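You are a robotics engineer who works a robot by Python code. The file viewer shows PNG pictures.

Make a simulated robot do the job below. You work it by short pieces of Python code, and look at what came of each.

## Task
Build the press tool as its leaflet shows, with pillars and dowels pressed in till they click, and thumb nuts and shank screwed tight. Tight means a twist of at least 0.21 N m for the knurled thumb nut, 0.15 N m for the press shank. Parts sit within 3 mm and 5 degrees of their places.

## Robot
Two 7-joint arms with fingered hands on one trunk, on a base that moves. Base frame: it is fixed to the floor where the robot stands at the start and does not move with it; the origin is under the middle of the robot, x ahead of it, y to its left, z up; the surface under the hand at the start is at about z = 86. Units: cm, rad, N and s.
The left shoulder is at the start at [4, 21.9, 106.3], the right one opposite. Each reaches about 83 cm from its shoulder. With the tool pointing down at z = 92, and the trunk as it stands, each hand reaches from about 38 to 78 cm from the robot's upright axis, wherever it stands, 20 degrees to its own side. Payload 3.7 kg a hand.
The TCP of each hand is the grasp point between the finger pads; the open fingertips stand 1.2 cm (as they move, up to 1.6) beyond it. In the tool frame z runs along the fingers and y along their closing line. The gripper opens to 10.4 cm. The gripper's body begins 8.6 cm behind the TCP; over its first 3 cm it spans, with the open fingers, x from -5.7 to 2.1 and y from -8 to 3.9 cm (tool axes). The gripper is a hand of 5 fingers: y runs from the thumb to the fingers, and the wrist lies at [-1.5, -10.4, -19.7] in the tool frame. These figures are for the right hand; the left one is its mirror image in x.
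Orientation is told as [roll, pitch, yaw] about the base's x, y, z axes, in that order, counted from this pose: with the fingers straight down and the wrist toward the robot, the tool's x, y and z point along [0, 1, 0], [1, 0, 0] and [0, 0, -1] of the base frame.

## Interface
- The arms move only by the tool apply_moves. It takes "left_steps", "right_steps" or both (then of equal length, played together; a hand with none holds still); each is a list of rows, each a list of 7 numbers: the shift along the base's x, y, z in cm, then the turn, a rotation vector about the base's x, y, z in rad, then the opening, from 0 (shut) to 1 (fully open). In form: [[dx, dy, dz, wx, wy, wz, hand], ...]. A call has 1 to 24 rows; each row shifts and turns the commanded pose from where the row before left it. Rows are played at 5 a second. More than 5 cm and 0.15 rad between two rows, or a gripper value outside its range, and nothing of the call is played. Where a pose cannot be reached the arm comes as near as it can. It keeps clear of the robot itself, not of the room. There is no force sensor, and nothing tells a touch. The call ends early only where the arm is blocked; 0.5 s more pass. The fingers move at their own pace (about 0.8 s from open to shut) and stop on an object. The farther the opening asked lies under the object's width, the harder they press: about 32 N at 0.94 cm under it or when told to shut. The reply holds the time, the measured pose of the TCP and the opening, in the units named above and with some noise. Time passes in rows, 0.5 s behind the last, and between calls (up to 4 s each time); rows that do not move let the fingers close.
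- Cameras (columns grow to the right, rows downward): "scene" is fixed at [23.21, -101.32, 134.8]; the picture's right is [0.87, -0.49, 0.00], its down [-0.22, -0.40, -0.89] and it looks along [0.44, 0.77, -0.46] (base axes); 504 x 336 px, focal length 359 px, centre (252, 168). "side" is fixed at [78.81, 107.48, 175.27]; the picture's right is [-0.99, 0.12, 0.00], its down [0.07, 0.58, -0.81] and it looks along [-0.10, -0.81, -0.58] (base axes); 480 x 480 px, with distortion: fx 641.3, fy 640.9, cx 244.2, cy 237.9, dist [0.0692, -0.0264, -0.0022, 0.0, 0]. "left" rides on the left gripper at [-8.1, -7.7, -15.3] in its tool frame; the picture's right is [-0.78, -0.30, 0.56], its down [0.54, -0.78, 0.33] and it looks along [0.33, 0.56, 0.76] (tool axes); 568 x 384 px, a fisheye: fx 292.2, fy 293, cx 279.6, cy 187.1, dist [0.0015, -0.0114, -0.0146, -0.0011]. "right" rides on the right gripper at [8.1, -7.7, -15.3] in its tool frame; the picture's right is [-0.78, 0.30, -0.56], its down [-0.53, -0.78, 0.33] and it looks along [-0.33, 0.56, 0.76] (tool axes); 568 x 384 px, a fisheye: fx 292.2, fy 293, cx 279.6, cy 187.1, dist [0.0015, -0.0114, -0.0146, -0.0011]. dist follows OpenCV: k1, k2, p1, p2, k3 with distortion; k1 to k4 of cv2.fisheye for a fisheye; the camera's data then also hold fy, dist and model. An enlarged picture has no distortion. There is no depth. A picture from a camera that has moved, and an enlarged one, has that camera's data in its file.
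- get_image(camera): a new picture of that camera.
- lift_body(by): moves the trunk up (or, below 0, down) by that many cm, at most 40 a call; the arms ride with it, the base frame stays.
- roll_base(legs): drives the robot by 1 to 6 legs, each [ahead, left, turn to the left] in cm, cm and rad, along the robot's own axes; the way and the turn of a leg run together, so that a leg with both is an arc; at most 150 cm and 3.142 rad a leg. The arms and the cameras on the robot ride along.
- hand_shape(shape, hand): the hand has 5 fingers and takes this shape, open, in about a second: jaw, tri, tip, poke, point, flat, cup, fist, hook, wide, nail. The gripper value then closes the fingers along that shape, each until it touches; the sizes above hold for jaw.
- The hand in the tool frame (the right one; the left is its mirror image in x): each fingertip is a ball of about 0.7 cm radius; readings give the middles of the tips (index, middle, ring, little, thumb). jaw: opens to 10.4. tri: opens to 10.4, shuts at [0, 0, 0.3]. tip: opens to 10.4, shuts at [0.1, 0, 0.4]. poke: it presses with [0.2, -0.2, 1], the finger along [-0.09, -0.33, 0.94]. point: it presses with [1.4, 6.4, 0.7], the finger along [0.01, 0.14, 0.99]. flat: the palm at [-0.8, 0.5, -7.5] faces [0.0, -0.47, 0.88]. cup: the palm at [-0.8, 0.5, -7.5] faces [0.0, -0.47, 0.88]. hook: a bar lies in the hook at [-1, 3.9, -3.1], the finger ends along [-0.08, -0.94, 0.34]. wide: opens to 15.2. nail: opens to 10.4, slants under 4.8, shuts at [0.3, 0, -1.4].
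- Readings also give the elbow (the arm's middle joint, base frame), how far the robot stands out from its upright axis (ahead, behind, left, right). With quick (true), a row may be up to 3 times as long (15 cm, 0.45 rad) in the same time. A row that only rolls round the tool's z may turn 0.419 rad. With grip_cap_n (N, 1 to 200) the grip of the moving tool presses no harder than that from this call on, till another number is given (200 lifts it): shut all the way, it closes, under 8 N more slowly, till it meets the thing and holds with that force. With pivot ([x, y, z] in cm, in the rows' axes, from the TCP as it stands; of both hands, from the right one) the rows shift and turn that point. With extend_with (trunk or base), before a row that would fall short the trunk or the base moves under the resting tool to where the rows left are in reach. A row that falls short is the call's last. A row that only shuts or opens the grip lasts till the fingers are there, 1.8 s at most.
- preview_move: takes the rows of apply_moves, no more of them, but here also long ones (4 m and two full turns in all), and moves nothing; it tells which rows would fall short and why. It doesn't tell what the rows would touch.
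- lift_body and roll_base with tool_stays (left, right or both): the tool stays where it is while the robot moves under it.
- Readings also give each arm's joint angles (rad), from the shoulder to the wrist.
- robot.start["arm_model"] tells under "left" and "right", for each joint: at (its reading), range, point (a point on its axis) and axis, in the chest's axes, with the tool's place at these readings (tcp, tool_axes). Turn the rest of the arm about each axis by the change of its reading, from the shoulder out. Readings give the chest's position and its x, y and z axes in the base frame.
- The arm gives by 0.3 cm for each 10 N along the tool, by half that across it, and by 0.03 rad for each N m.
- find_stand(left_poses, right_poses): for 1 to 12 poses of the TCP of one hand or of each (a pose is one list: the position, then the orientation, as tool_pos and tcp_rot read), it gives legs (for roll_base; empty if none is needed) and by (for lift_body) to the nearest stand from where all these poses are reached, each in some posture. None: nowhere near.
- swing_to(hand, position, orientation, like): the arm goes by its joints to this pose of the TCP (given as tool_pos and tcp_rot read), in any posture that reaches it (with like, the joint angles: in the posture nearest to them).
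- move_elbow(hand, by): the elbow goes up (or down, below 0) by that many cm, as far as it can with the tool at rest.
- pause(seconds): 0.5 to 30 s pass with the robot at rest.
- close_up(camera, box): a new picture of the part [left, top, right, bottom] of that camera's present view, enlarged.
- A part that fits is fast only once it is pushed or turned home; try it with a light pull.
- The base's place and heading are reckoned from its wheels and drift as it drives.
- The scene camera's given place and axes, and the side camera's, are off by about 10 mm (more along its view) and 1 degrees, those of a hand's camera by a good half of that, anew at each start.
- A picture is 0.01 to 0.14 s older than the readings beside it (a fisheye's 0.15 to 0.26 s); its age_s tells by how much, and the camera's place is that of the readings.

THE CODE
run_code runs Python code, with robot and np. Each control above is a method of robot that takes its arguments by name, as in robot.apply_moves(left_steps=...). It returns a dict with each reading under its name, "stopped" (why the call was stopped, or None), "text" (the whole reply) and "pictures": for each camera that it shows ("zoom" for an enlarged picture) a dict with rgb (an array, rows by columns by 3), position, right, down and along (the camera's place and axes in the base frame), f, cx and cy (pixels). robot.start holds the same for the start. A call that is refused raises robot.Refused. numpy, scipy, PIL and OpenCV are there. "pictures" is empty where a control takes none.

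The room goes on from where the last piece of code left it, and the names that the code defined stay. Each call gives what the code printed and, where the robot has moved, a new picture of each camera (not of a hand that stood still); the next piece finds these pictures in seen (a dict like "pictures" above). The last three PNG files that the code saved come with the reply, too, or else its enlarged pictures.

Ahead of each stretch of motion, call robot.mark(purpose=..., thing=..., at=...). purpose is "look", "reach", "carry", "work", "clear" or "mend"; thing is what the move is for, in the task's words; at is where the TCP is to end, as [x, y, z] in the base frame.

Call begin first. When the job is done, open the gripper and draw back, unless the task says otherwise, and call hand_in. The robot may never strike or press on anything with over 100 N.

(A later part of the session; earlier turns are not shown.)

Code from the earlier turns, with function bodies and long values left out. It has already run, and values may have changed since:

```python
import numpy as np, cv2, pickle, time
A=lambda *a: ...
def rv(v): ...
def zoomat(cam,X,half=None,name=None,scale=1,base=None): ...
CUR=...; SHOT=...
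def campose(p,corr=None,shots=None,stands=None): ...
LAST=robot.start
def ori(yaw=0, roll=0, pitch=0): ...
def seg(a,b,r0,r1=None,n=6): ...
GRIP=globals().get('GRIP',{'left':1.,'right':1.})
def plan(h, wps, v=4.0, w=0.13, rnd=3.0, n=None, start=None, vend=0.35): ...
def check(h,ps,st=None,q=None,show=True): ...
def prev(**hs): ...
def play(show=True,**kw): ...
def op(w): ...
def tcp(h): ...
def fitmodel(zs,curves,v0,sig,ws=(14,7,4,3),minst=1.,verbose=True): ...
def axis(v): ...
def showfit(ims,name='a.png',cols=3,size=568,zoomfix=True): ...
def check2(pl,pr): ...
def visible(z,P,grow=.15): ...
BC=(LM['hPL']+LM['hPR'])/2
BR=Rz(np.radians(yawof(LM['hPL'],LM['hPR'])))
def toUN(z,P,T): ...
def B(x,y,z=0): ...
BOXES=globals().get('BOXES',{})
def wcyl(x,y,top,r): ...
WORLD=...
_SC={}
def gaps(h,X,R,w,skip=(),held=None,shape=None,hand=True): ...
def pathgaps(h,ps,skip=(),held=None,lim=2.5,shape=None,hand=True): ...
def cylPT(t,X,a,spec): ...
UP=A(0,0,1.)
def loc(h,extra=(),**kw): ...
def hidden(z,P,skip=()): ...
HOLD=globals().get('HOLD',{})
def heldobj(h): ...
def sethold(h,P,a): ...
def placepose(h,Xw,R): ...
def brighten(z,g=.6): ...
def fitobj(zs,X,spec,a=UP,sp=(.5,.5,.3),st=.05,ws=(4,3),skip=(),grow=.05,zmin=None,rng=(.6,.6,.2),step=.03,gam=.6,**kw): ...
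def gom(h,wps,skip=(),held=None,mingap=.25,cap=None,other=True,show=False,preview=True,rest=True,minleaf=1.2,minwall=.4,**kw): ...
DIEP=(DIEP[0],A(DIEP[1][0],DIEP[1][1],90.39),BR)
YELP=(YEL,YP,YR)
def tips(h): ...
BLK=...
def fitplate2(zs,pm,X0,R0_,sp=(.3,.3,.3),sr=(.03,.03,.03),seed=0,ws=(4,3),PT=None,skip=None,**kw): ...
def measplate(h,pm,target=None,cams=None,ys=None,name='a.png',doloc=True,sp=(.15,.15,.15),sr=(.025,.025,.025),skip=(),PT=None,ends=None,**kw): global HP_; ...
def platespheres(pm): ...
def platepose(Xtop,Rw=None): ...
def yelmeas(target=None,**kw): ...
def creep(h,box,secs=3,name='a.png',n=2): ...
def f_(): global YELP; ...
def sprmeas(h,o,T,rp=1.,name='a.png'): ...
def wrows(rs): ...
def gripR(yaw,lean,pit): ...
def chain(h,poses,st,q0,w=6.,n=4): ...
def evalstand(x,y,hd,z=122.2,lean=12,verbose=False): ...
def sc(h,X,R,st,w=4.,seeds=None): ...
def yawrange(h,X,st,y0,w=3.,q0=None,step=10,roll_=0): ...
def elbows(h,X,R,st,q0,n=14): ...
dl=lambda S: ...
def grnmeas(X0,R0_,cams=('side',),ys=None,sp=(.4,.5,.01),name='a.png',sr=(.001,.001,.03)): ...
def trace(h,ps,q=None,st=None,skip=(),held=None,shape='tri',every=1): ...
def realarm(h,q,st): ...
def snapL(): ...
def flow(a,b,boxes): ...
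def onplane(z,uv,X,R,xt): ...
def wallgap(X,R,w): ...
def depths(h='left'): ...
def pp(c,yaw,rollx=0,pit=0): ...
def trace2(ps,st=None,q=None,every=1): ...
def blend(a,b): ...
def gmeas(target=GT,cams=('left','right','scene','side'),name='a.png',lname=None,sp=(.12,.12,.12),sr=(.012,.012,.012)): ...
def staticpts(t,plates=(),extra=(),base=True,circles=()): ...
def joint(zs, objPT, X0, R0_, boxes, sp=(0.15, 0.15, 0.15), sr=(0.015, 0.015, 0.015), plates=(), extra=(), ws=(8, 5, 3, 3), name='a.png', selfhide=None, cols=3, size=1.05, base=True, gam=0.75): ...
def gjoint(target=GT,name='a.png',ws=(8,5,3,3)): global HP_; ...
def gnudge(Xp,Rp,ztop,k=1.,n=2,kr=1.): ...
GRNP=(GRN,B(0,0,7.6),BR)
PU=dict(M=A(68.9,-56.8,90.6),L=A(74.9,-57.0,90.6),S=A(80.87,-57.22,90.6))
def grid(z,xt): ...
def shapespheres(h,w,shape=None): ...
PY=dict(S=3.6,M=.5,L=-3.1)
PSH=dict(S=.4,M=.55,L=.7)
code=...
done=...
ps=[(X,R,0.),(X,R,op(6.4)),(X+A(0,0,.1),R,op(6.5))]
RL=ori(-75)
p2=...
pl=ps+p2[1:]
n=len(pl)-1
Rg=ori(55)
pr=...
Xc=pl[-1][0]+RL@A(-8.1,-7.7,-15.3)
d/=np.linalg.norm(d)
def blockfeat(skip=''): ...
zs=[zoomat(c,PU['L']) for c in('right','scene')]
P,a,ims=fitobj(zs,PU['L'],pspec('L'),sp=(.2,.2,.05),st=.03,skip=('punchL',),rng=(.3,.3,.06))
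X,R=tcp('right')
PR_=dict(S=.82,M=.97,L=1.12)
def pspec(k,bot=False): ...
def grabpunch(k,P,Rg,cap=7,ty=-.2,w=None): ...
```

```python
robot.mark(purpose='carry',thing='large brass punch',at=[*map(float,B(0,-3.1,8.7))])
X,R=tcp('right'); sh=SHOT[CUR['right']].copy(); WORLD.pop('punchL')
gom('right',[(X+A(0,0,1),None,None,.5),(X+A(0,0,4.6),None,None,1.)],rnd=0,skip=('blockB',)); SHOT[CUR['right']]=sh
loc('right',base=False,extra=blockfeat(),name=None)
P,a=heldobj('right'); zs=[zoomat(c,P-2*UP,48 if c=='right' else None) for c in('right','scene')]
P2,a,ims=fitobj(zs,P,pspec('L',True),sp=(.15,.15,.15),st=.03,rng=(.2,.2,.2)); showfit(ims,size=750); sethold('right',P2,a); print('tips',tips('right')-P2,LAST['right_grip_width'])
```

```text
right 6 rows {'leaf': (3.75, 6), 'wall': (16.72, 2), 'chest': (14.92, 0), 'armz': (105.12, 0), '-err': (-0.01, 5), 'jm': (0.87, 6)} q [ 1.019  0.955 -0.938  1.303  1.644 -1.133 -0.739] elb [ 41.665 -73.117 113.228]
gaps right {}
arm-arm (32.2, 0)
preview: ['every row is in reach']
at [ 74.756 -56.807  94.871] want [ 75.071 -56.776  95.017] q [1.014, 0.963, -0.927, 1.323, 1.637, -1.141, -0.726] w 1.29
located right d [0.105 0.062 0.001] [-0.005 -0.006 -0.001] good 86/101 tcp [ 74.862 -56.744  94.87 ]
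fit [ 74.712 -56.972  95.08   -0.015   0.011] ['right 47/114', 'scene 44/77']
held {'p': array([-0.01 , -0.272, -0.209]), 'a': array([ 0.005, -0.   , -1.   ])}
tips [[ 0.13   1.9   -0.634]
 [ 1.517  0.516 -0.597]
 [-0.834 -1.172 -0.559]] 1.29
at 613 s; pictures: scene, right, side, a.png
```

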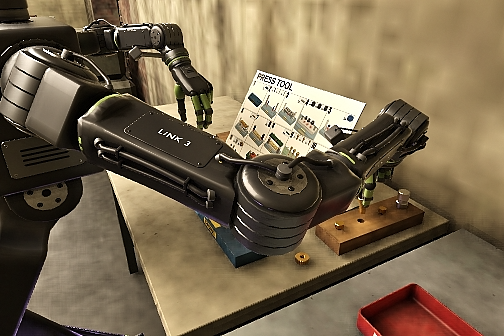

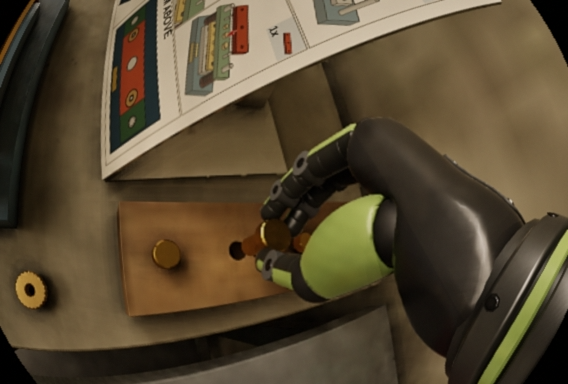

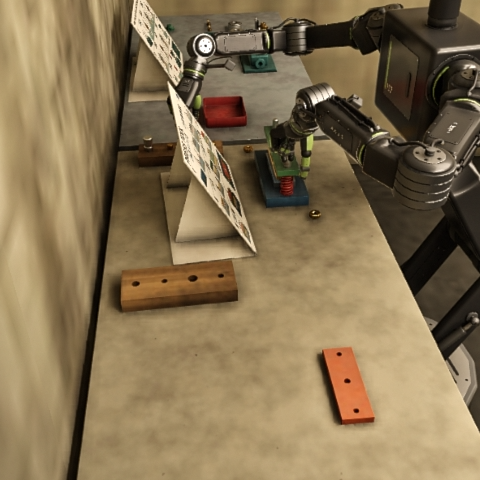

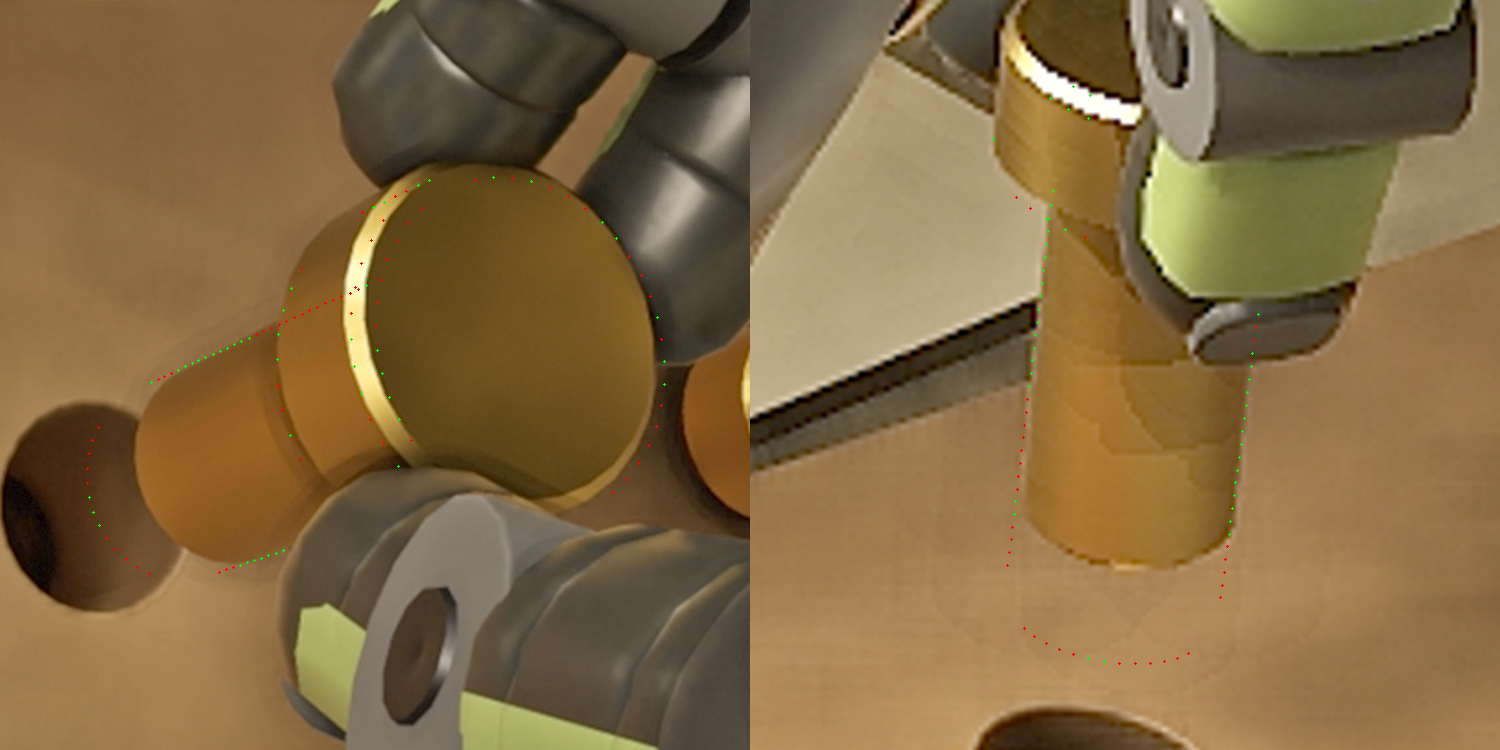

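```python
def pspec(k,bot=False,cam='right'):
    r=PR_[k]; s=[('far',0,r-.1,85),('near',0,r-.1,70),('near',-.11,r,60),('near',-PH,r,55),('sil',-PH+.05,-.15,r)]
    return s+([('sil',-PL+.2,-2.3 if cam=='right' else -1.6,PSH[k]),('near',-PL+.1,PSH[k],65)] if bot else [])
best_=[]
for PH in(1.,):
  for PL in(3.6,3.7,3.8,3.9,4.0):
    Q,a,ims=fitobj(zs,P2,[pspec('L',True),pspec('L',True,'scene')],sp=(.15,.15,.15),st=.03,rng=(.2,.2,.2),verbose=False); best_.append((fitobj.score,PH,PL)); print(PH,PL,round(fitobj.score,3),Q,a,[len(it[0][1]) for z,it in ims])
_,PH,PL=max(best_); Q,a,ims=fitobj(zs,P2,[pspec('L',True),pspec('L',True,'scene')],sp=(.15,.15,.15),st=.03,rng=(.2,.2,.2)); showfit(ims,size=750); sethold('right',Q,a); print('tips',tips('right')-Q)
```

```text
1.0 3.6 0.541 [ 74.79  -56.949  94.856] [0.012 0.019 1.   ] [55, 53]
1.0 3.7 0.582 [ 74.783 -56.924  94.944] [0.007 0.025 1.   ] [60, 47]
1.0 3.8 0.596 [ 74.73  -56.966  95.058] [-0.007  0.013  1.   ] [55, 51]
1.0 3.9 0.579 [ 74.695 -56.979  95.137] [-0.02   0.008  1.   ] [62, 53]
1.0 4.0 0.503 [ 74.702 -56.983  95.249] [-0.015  0.007  1.   ] [58, 54]
fit [ 74.73  -56.966  95.058  -0.007   0.013] ['right 55/95', 'scene 51/65']
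held {'p': array([-0.022, -0.257, -0.187]), 'a': array([-0.001,  0.006, -1.   ])}
tips [[ 0.111  1.895 -0.612]
 [ 1.499  0.511 -0.575]
 [-0.852 -1.177 -0.537]]
at 613 s; pictures: a.png
```

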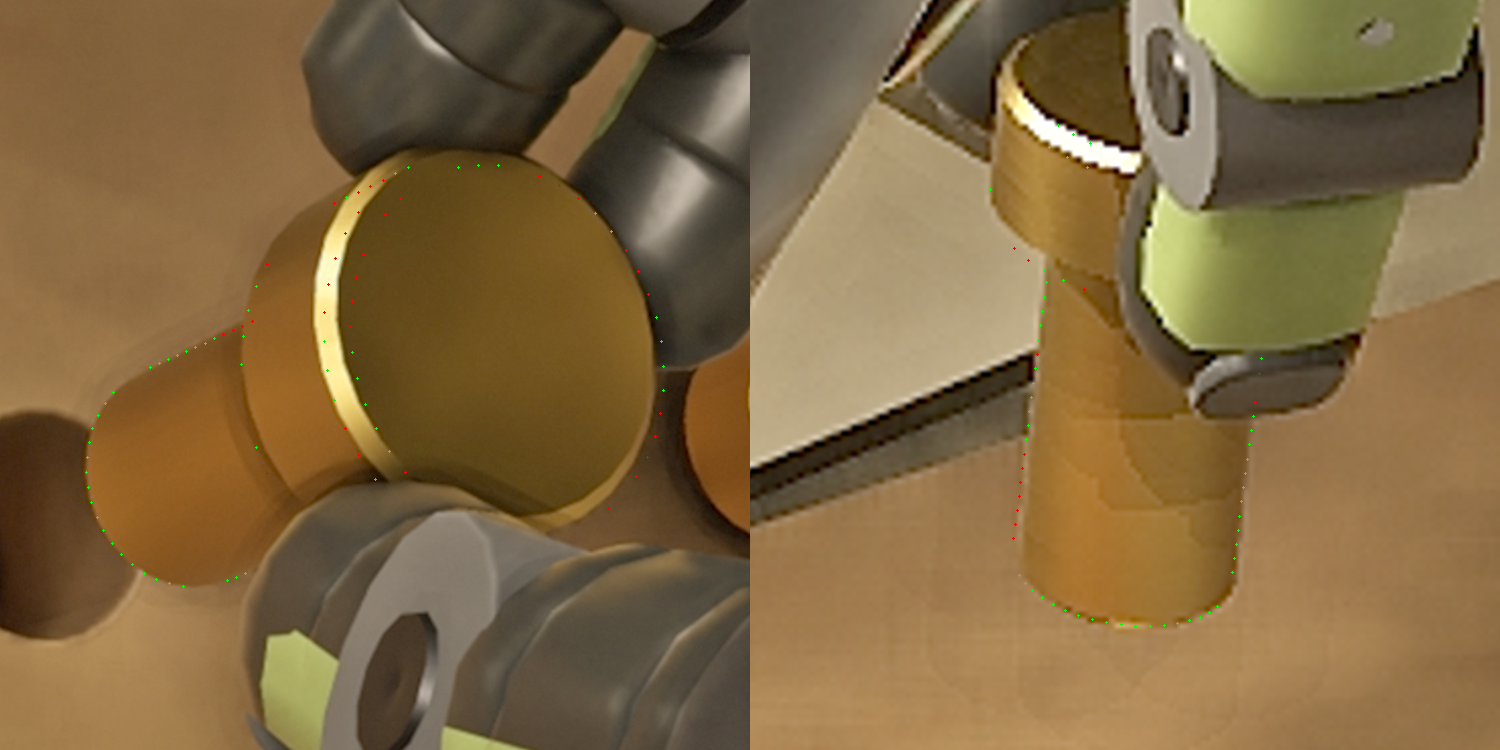

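```python
zb=[brighten(z,.6) for z in zs]
def pspec2(r,rs,ph,pl,c,cam): return [('far',0,r-c,85),('near',0,r-c,70),('near',-c,r,60),('near',-ph,r,55),('sil',-.85,-.15,r),('sil',-3.4,-2.3 if cam=='right' else -1.6,rs),('near',-pl,rs,65)]
Ms=[]
for z in zb:
    P_,T_=cylPT(campose(z)[1],Q,a,pspec2(1.12,.7,.9,3.65,.1,z['cam'])); Ms.append(visible(z,P_,-.1))
def cur(i,z,v):
    P_,T_=cylPT(campose(z)[1],v[:3],axis(v),pspec2(*v[5:],z['cam'])); return toUN(z,P_[Ms[i]],T_[Ms[i]])
v,ims=fitmodel(zb,cur,[*(Q+A(0,.04,-.06)),0,.02,1.11,.7,.9,3.65,.1],[.1,.1,.15,.02,.02,.03,.03,.1,.2,.03],ws=(6,4,3,3)); showfit(ims,size=750)
```

```text
fit [ 74.676 -56.863  95.054  -0.025   0.043   1.096   0.693   0.906   3.731   0.085] ['right 93/100', 'scene 55/67']
at 613 s; pictures: a.png
```

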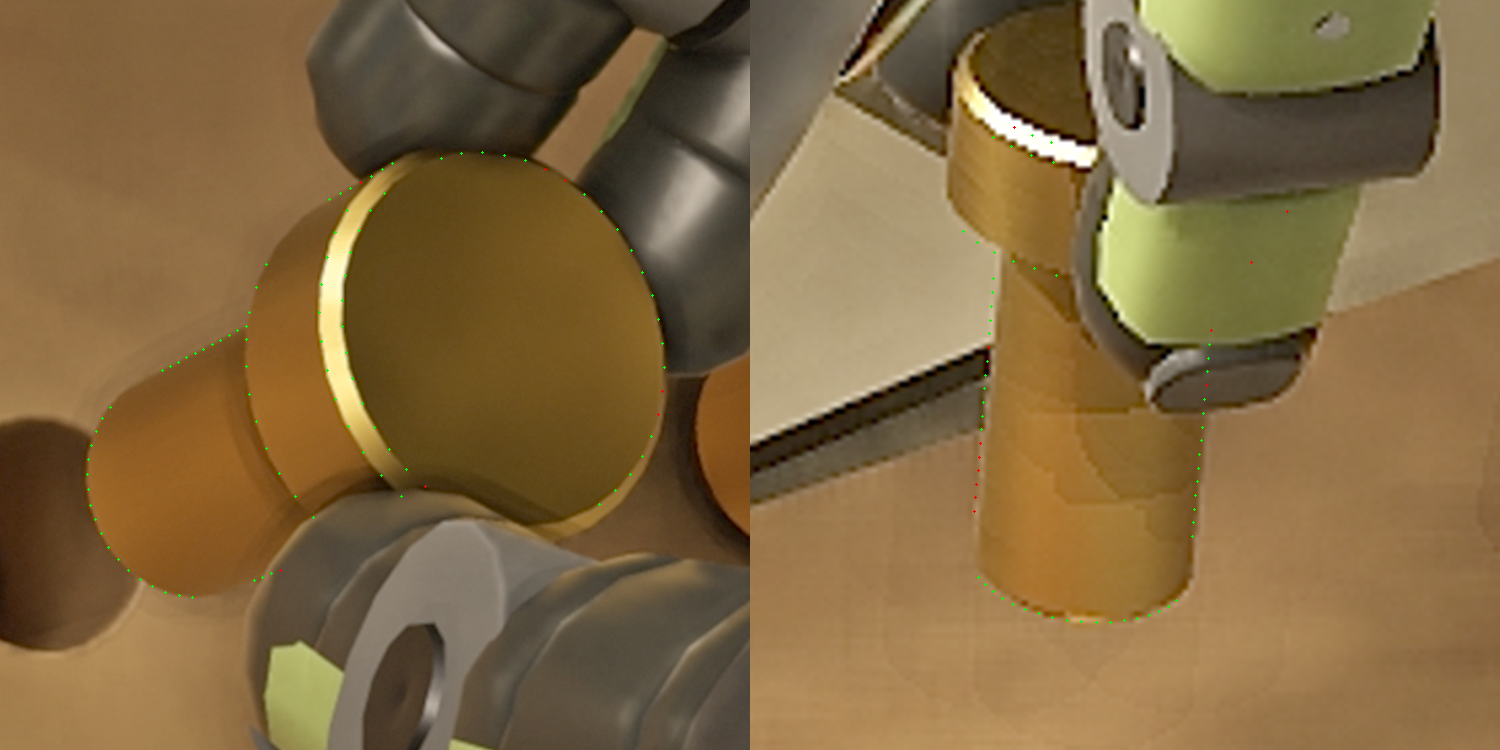

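```python
PR_=dict(S=.8,M=.95,L=1.1); PL=3.82
def pspec(k,bot=False,cam='right',tipz=None):
    r=PR_[k]; c=.085; s=[('far',0,r-c,85),('near',0,r-c,70),('near',-c,r,60),('near',-.9,r,55),('sil',-.85,-.15,r)]
    return s+([('sil',-3.6,-2.3 if cam=='right' else -1.6,PSH[k]-.005),('near',-3.73,PSH[k]-.005,65)] if bot else [])
sethold('right',v[:3],axis(v))
def punchspheres(k): H=HOLD['right']; return np.vstack([seg(H['p']-3.3*H['a'],H['p']-H['a'],PSH[k],n=5)])
def punchhover(k,yaw,via,gap=.7):
    T=B(0,PY[k],7.6); Xh,Rh=placepose('right',T+A(0,0,gap+PL),ori(yaw))
    gom('right',via+[(Xh+A(2.5,-1,1.4),Rh,None,2.5),(Xh,Rh,None,1.)],held=punchspheres(k),rnd=3,v=3.2,w=.11)
def pjoint(k,name='a.png',ws=(10,6,4,3),zmin=None,cams=('right','left','scene','side')):
    T=B(0,PY[k],7.6); P,a=heldobj('right'); Rp=rv(np.cross(UP,a)); mid=(T+P)/2
    zs=[zoomat(c,mid,55 if c=='right' else None) for c in cams]+[zoomat('right',B(-2,-9,4),62),zoomat('left',B(-2,8,4),55)]
    def PT(z):
        P_,T_=cylPT(campose(z)[1],P,a,pspec(k,True,z['cam'])); m=P_[:,2]>96.45; return (P_[m]-P)@Rp,T_[m]@Rp
    bx=[(P,np.eye(3),(PR_[k]*.9,PR_[k]*.9,.9)),(P,np.eye(3),(PSH[k]*.8,PSH[k]*.8,3.8))]
    P2,R2=joint(zs,PT,P,Rp,bx,sp=(.12,.12,.12),sr=(.025,.025,.001),plates=[DIEP,YELP,GRNP],extra=STUDX+PUNX(),selfhide=lambda z,Pw:hidden(z,Pw,('green',)),ws=ws,name=name,cols=3,size=1.1)
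    a2=R2@UP; sethold('right',P2,a2); tip=P2-PL*a2; print('tip off',tip-T,'tilt',a2[:2],'depth',(tips('right')-P2)@a2); return P2,a2,tip
STUDX=[(B(0,y,7.6),[('sil',.2,1.5,.395)]) for y in(6.6,-6.6)]; SEATED=[]
def PUNX(): return [(B(0,PY[k],8.5),pspec(k)[:3]) for k in SEATED]
for y,n,r in((10.5,'PL',1.),(-10.5,'PR',.8),(6.6,'stL',.4),(-6.6,'stR',.4)): BOXES[n]=(B(0,y,10.5),BR,(r*.6,r*.6,2.9))
punchhover('L',135,[(A(68,-56,99),ori(75),None),(A(60,-50,102),ori(112),None)])
loc('right',plates=[DIEP,YELP,GRNP],name=None,boxes=[(heldobj('right')[0],np.eye(3),(1,1,3.8))]); loc('left',plates=[DIEP,YELP,GRNP],name=None)
P,a,tip=pjoint('L'); P,a,tip=pjoint('L',ws=(4,3))
```

```text
held {'p': array([ 0.082, -0.204, -0.184]), 'a': array([ 0.032,  0.021, -0.999])}
right 17 rows {'leaf': (3.44, 3), 'wall': (16.94, 0), 'chest': (14.65, 14), 'armz': (106.99, 17), '-err': (-0.02, 16), 'jm': (0.25, 14)} q [ 1.038  0.895 -0.96   1.922  1.988 -1.702 -1.247] elb [ 43.033 -71.791 112.789]
gaps right {'green': (0.52, 17), 'blockB': (1.86, 0), 'studR': (2.17, 15.3)}
arm-arm (14.1, 17)
preview: ['every row is in reach']
at [ 51.662 -43.49  100.855] want [ 51.693 -43.523 100.713] q [1.052, 0.897, -0.965, 1.929, 1.993, -1.702, -1.234] w 1.14
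located right d [-0.065  0.129 -0.012] [-0.007 -0.001 -0.003] good 182/236 tcp [ 51.596 -43.363 100.842]
located left d [ 0.344 -0.023 -0.072] [ 0.    -0.    -0.005] good 355/404 tcp [ 52.858 -17.212 103.745]
joint d [ 0.03  -0.052  0.042 -0.023  0.029  0.   ] {'left': [0.0007, 0.0021, -0.0056, 0.388, 0.014, -0.0549], 'right': [-0.0075, -0.0003, -0.0039, -0.0652, 0.131, -0.0214], 'scene': [0.0, 0.0], 'side': [-0.0003, -0.0004]} ['right 171/224', 'left 183/212', 'side 163/201', 'right 111/155', 'left 257/303']
held {'p': array([ 0.101, -0.263, -0.236]), 'a': array([-0.004,  0.017, -1.   ])}
tip off [-0.174 -0.025  0.878] tilt [0.028 0.035] depth [-0.622 -0.61  -0.58 ]
joint d [-0.001  0.002  0.001 -0.     0.     0.   ] {'left': [0.0006, 0.0022, -0.0059, 0.3952, 0.023, -0.0528], 'right': [-0.0075, -0.0003, -0.004, -0.0647, 0.1313, -0.0209], 'scene': [0.0, 0.0], 'side': [-0.0001, 0.0001]} ['right 174/226', 'left 188/213', 'side 170/200', 'right 113/155', 'left 263/303']
held {'p': array([ 0.101, -0.261, -0.236]), 'a': array([-0.005,  0.017, -1.   ])}
tip off [-0.177 -0.024  0.879] tilt [0.028 0.036] depth [-0.623 -0.61  -0.58 ]
at 617 s; pictures: scene, right, side, a.png
```

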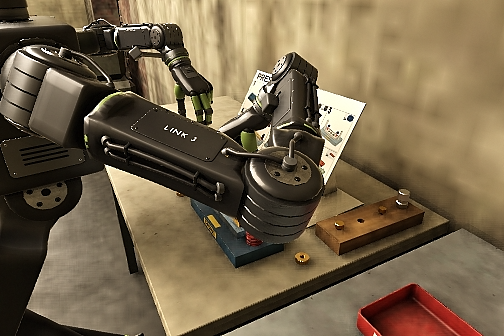

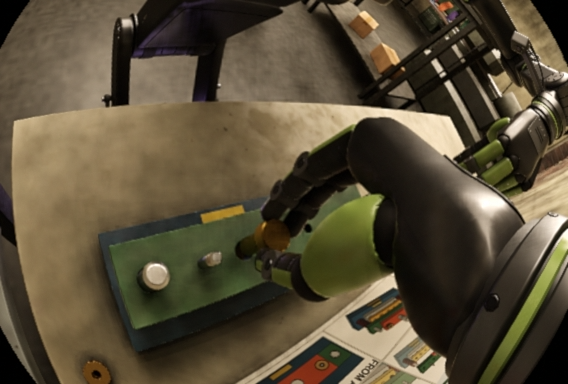

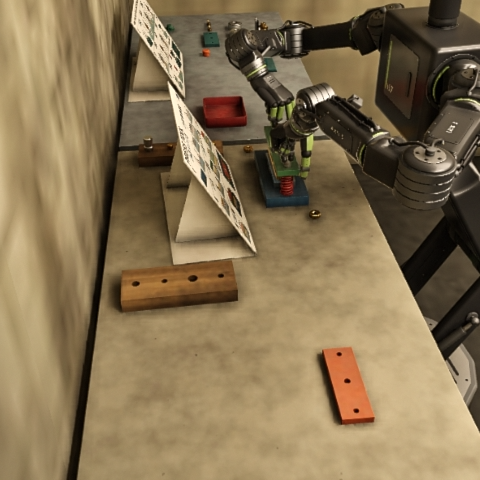

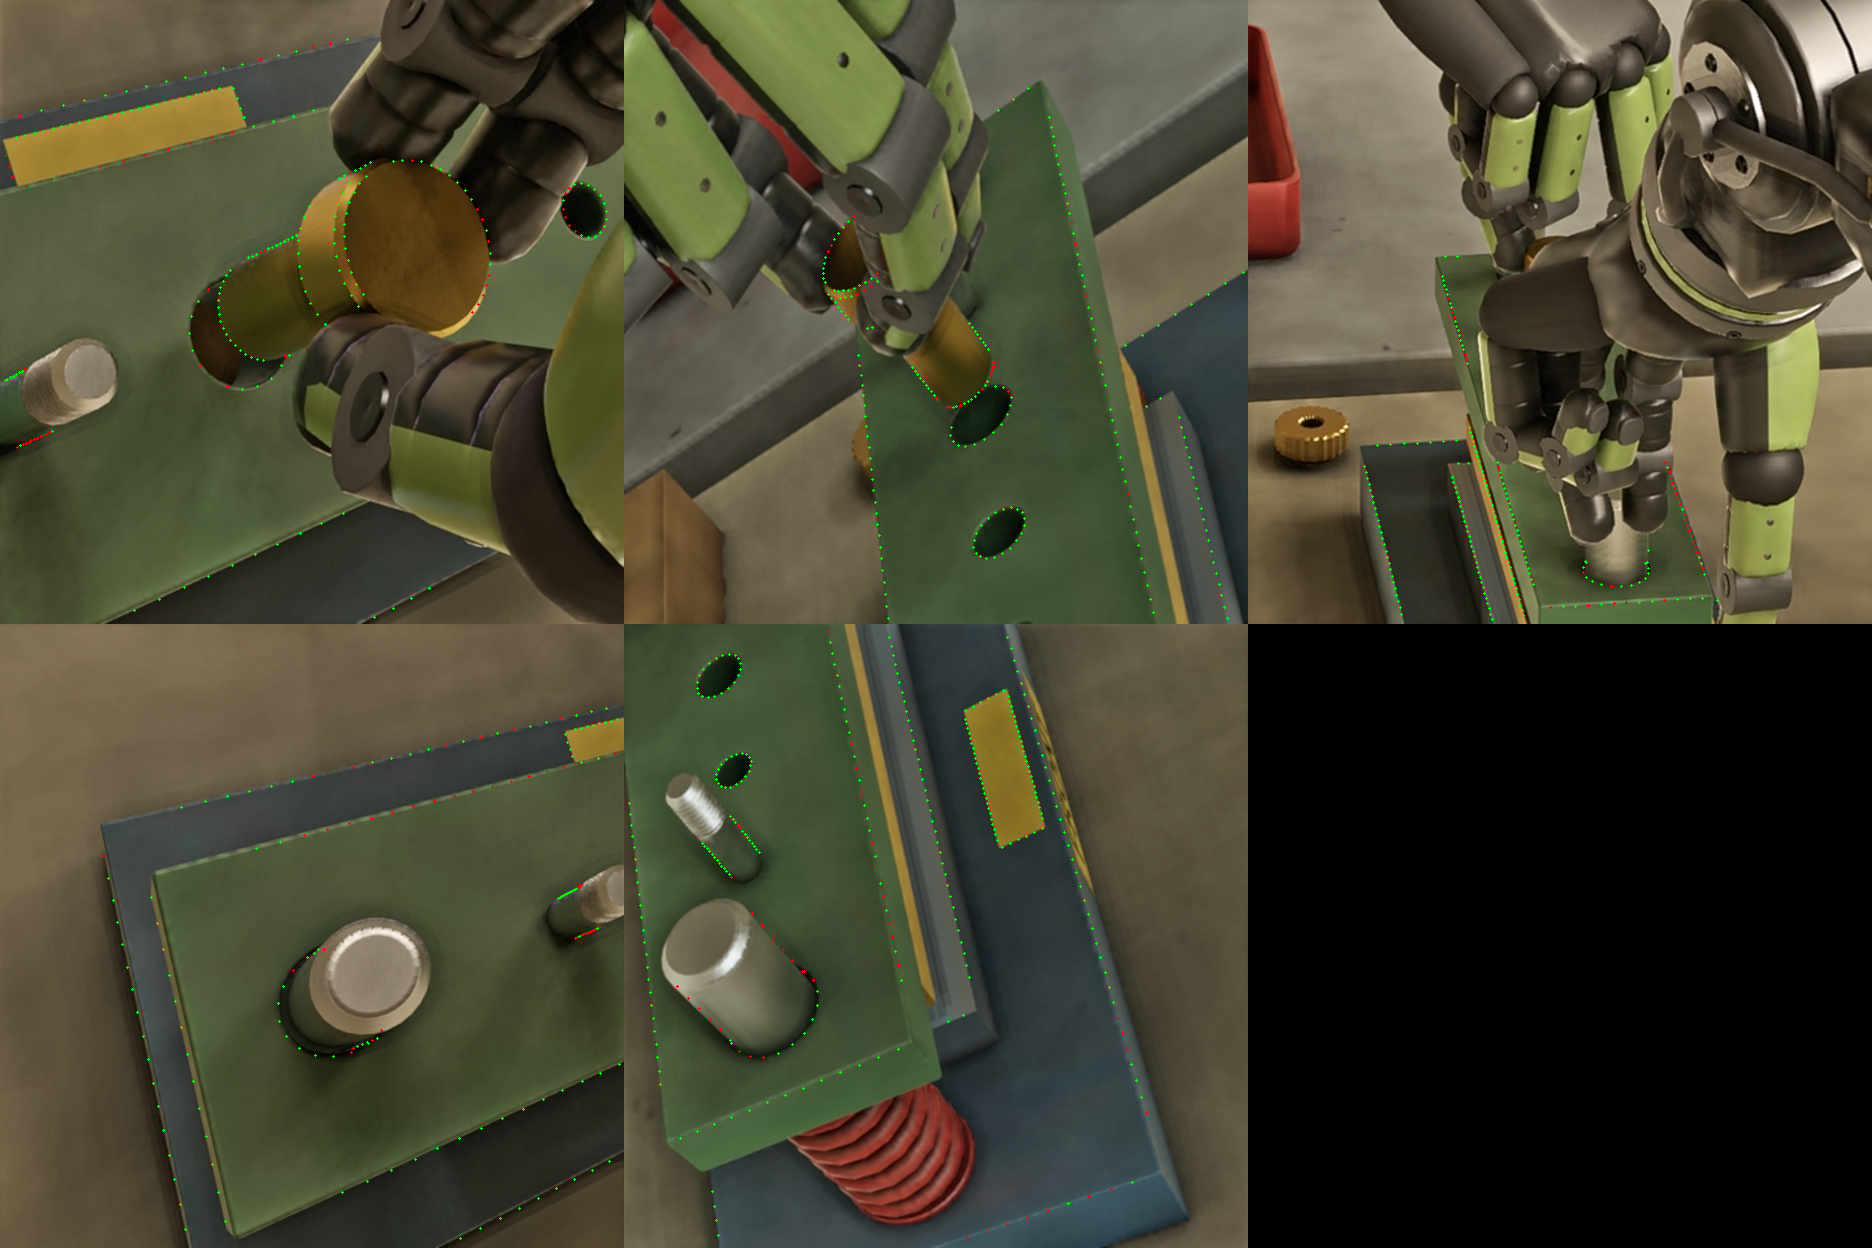

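```python
def pnudge(k,tip,a,z,ka=.8,kk=.9,n=2):
    X,R=tcp('right'); dR=rv(ka*np.cross(a,UP)); T=B(0,PY[k],7.6+z); T[:2]=tip[:2]+kk*(T[:2]-tip[:2]); keep={h:SHOT[CUR[h]].copy() for h in('left','right')}
    play(right=plan('right',[(T-dR@(tip-X),dR@R,None,.5)],rnd=0,n=n),show=False)
    for h in keep: SHOT[CUR[h]]=keep[h]
def pmove(rs,**kw):
    keep={h:SHOT.get(CUR[h],np.zeros(6)).copy() for h in('left','right')}; play(right=wrows(rs),show=False,**kw)
    for h in keep: SHOT[CUR[h]]=keep[h]
pnudge('L',tip,a,.2); P,a,tip=pjoint('L',cams=('right','left')); P,a,tip=pjoint('L',ws=(4,3),cams=('right','left'))
```

```text
joint d [ 0.046 -0.065 -0.062 -0.001  0.001 -0.   ] {'left': [-0.0004, 0.0, -0.0047, 0.3094, 0.1117, -0.0014], 'right': [-0.0085, -0.002, -0.0039, -0.0211, 0.0852, -0.1081]} ['right 161/216', 'left 180/208', 'right 106/155', 'left 244/303']
held {'p': array([ 0.113, -0.277, -0.261]), 'a': array([-0.007,  0.014, -1.   ])}
tip off [ 0.065 -0.123  0.253] tilt [0.009 0.013] depth [-0.653 -0.635 -0.601]
joint d [-0.001  0.004  0.004 -0.001 -0.    -0.   ] {'left': [-0.0005, -0.0001, -0.0046, 0.3052, 0.1202, -0.0006], 'right': [-0.0087, -0.0015, -0.0045, -0.0172, 0.084, -0.0961]} ['right 165/219', 'left 177/207', 'right 104/154', 'left 242/305']
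held {'p': array([ 0.112, -0.269, -0.253]), 'a': array([-0.006,  0.015, -1.   ])}
tip off [ 0.065 -0.122  0.257] tilt [0.009 0.013] depth [-0.644 -0.626 -0.595]
at 618 s; pictures: scene, right, side, a.png
```

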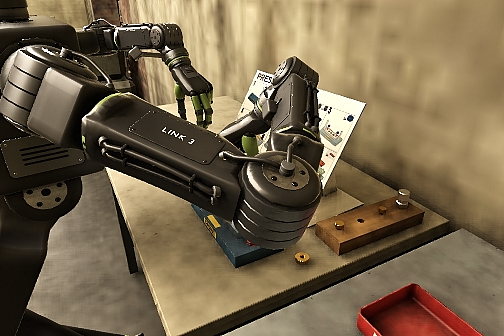

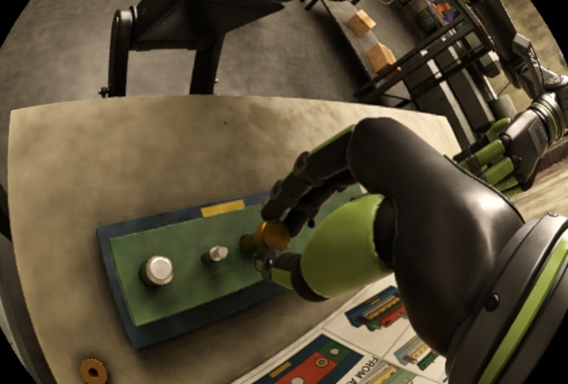

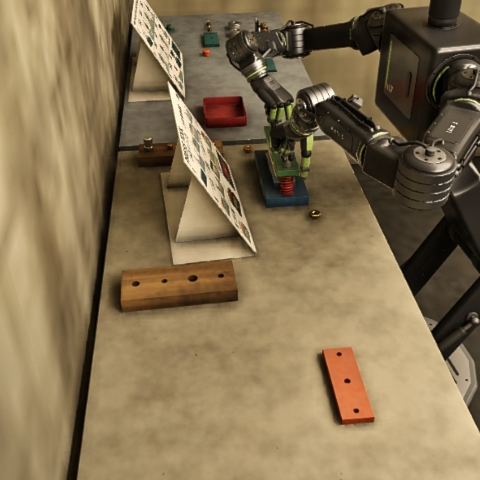

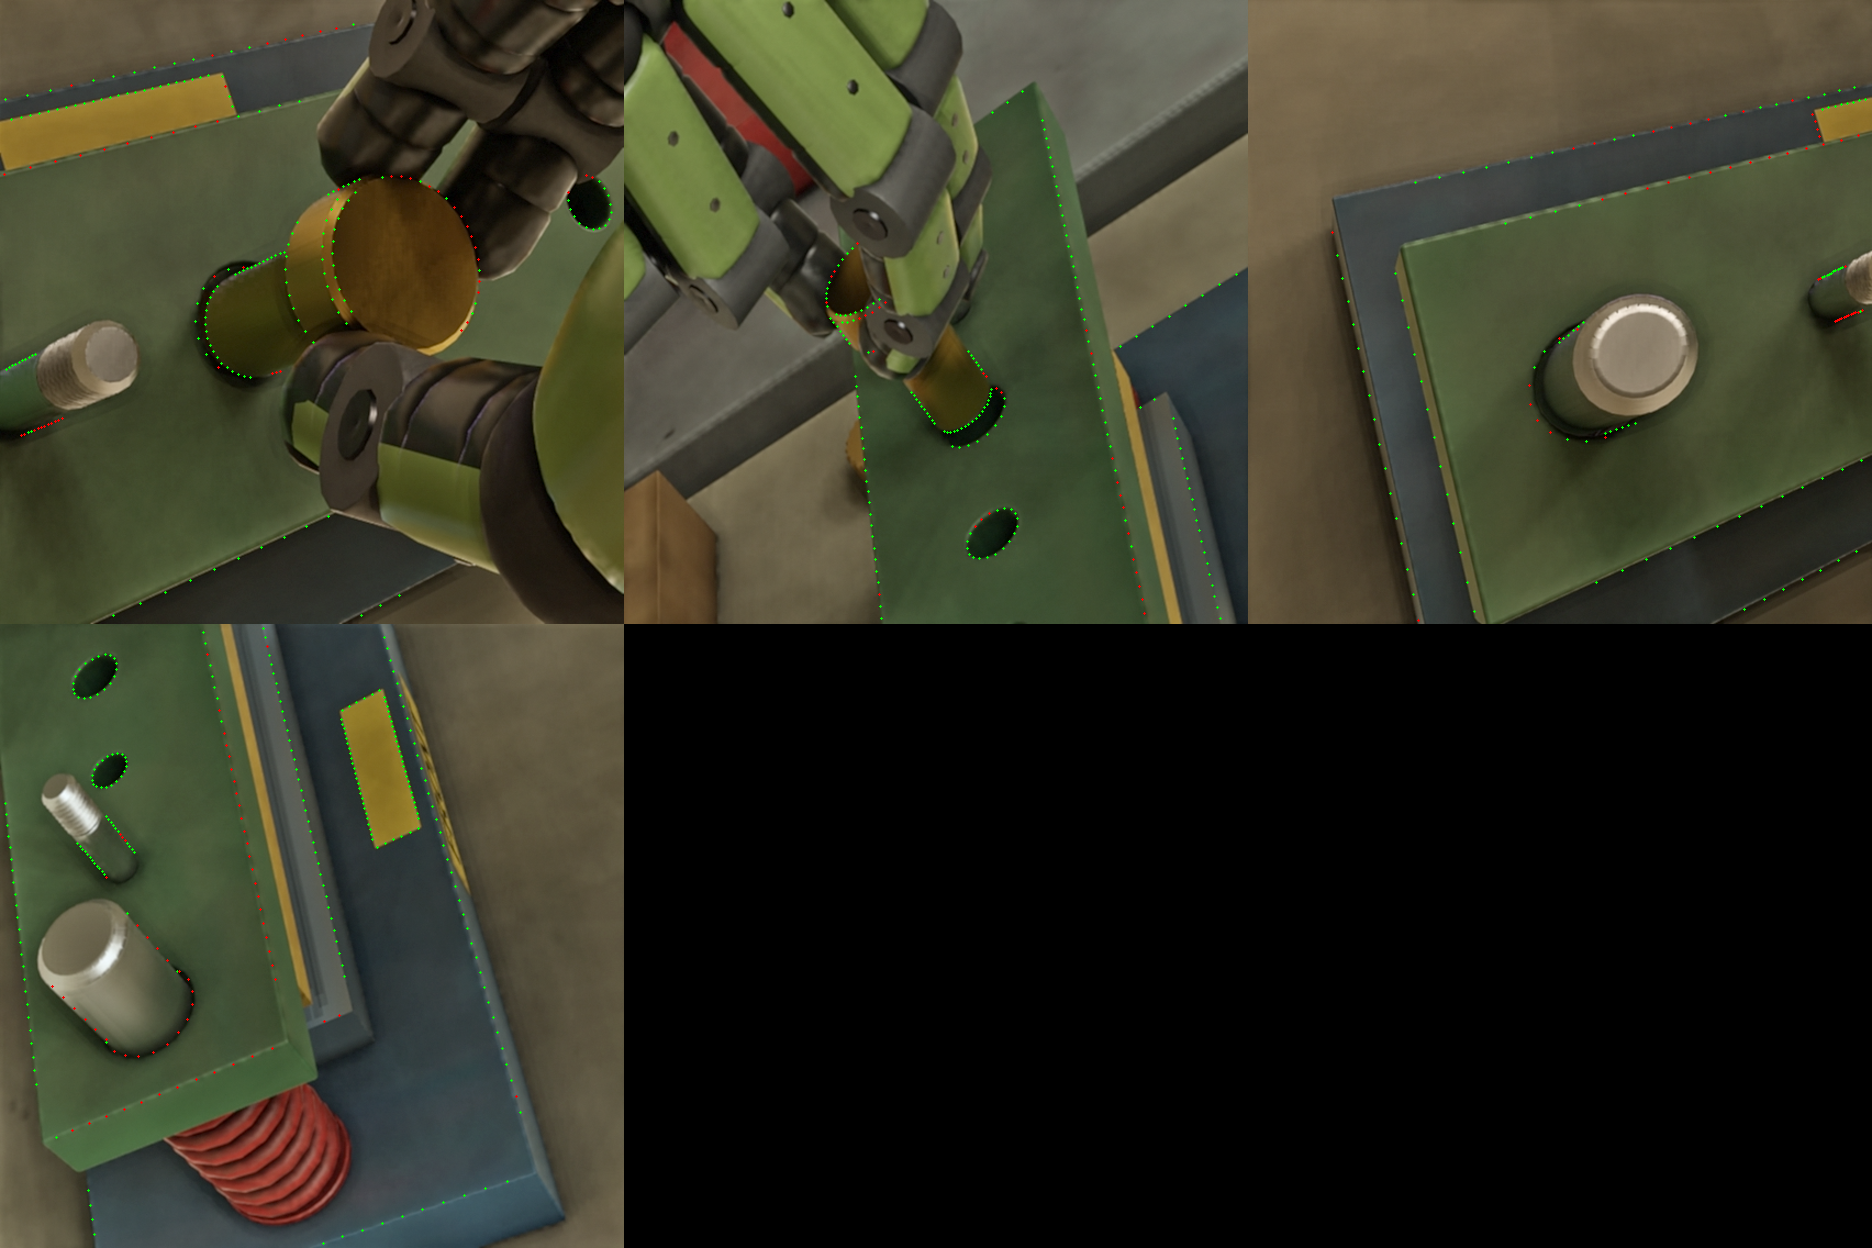

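```python
pmove([[-.06,.09,-.05,0,0,0,0],[0,0,-.15,0,0,0,0],[0,0,-.2,0,0,0,0],[0,0,-.25,0,0,0,0],[0,0,-.25,0,0,0,0]])
P,a,tip=pjoint('L',cams=('right','left')); P,a,tip=pjoint('L',ws=(4,3),cams=('right','left'))
```

```text
joint d [-0.016 -0.066 -0.015  0.005 -0.011 -0.   ] {'left': [0.0004, 0.0016, -0.0052, 0.352, 0.0499, -0.0277], 'right': [-0.0114, -0.0006, -0.0043, -0.0574, 0.0279, -0.1463]} ['right 134/185', 'left 163/185', 'right 91/144', 'left 262/305']
held {'p': array([ 0.102, -0.293, -0.289]), 'a': array([ 0.007,  0.018, -1.   ])}
tip off [ 0.028 -0.018 -0.691] tilt [-0.003  0.007] depth [-0.625 -0.672 -0.627]
joint d [ 0.004 -0.003 -0.003  0.     0.001  0.   ] {'left': [0.0003, 0.002, -0.0055, 0.3659, 0.0407, -0.0377], 'right': [-0.0114, -0.0001, -0.0043, -0.0556, 0.0279, -0.154]} ['right 135/183', 'left 166/186', 'right 90/142', 'left 261/305']
held {'p': array([ 0.103, -0.296, -0.294]), 'a': array([ 0.007,  0.018, -1.   ])}
tip off [ 0.029 -0.021 -0.694] tilt [-0.002  0.007] depth [-0.63  -0.677 -0.631]
at 620 s; pictures: scene, right, side, a.png
```

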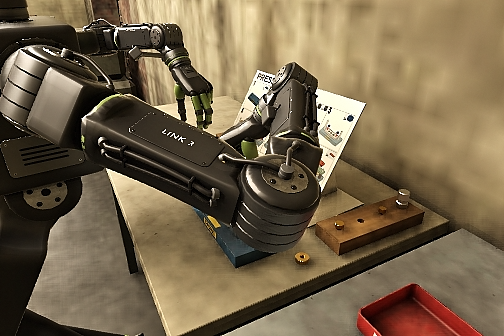

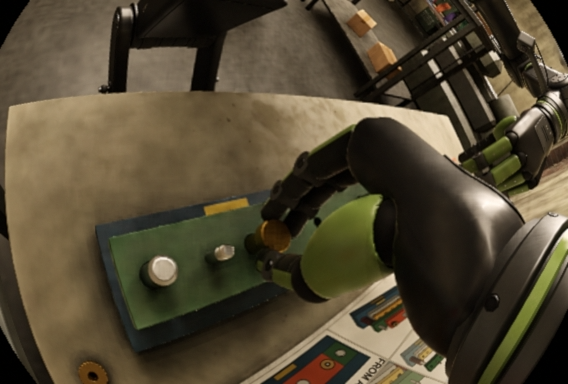

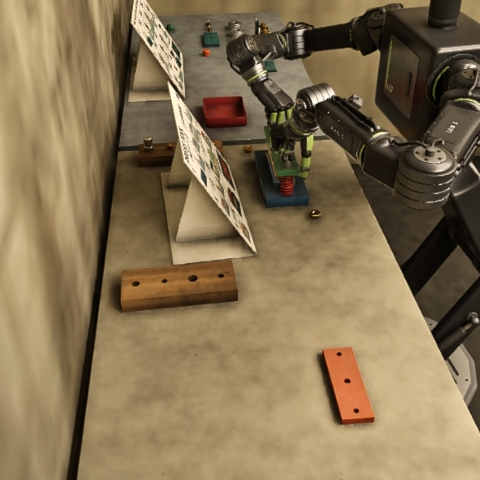

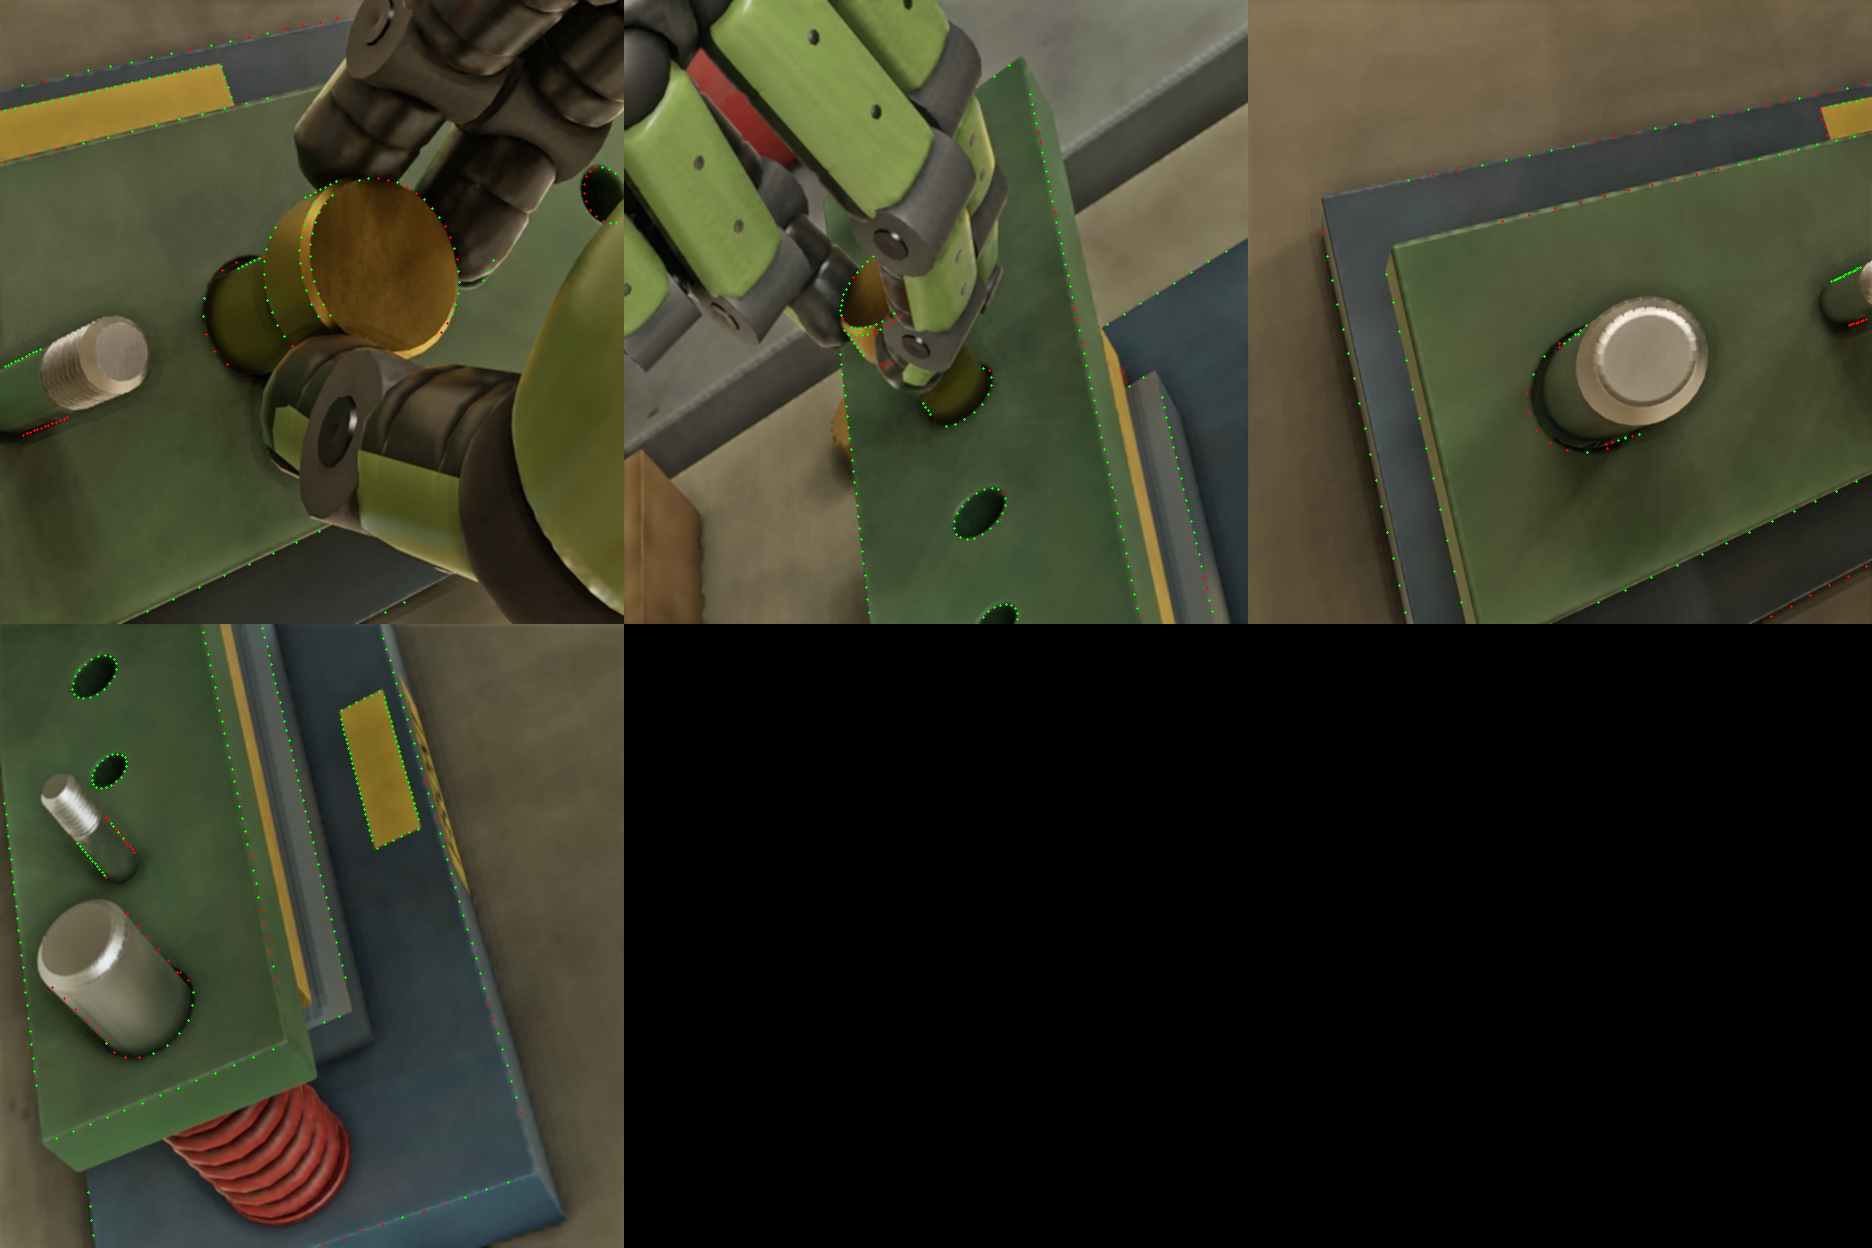

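```python
def pfinish(k,tip,P,a):
    d=((tips('right')[:,2]).min()-(BC[2]+7.6))-.76; n=max(int(np.ceil(d/.45)),1); w=op(2*PR_[k]+.55)
    pmove([[0,0,-d/n,0,0,0,0]]*n+[[0,0,0,0,0,0,0],[0,0,0,0,0,0,w],[0,0,0,0,0,0,w]]); print('down',d,LAST['right_grip_width'])
    T=B(0,PY[k],8.5); zs=[zoomat(c,T) for c in('right','left')]
    loc('right',plates=[DIEP,YELP,GRNP],name=None,boxes=[(T,np.eye(3),(1,1,.9))])
    Q,a,ims=fitobj(zs,T,pspec(k),sp=(.06,.06,.4),st=.01,rng=(.06,.06,.6),skip=('green',)); showfit(ims,size=600); print('head top off',Q-T,a)
pfinish('L',tip,P,a)
```

```text
down 1.6769632617634238 2.6
located right d [ 0.007  0.195 -0.078] [-0.011  0.002 -0.001] good 152/226 tcp [ 51.583 -43.426  97.527]
fit [ 51.741 -43.729  97.342   0.005   0.005] ['right 63/82', 'left 46/54']
head top off [-0.046 -0.005  0.066] [0.005 0.005 1.   ]
at 623 s; pictures: scene, right, side, a.png
```

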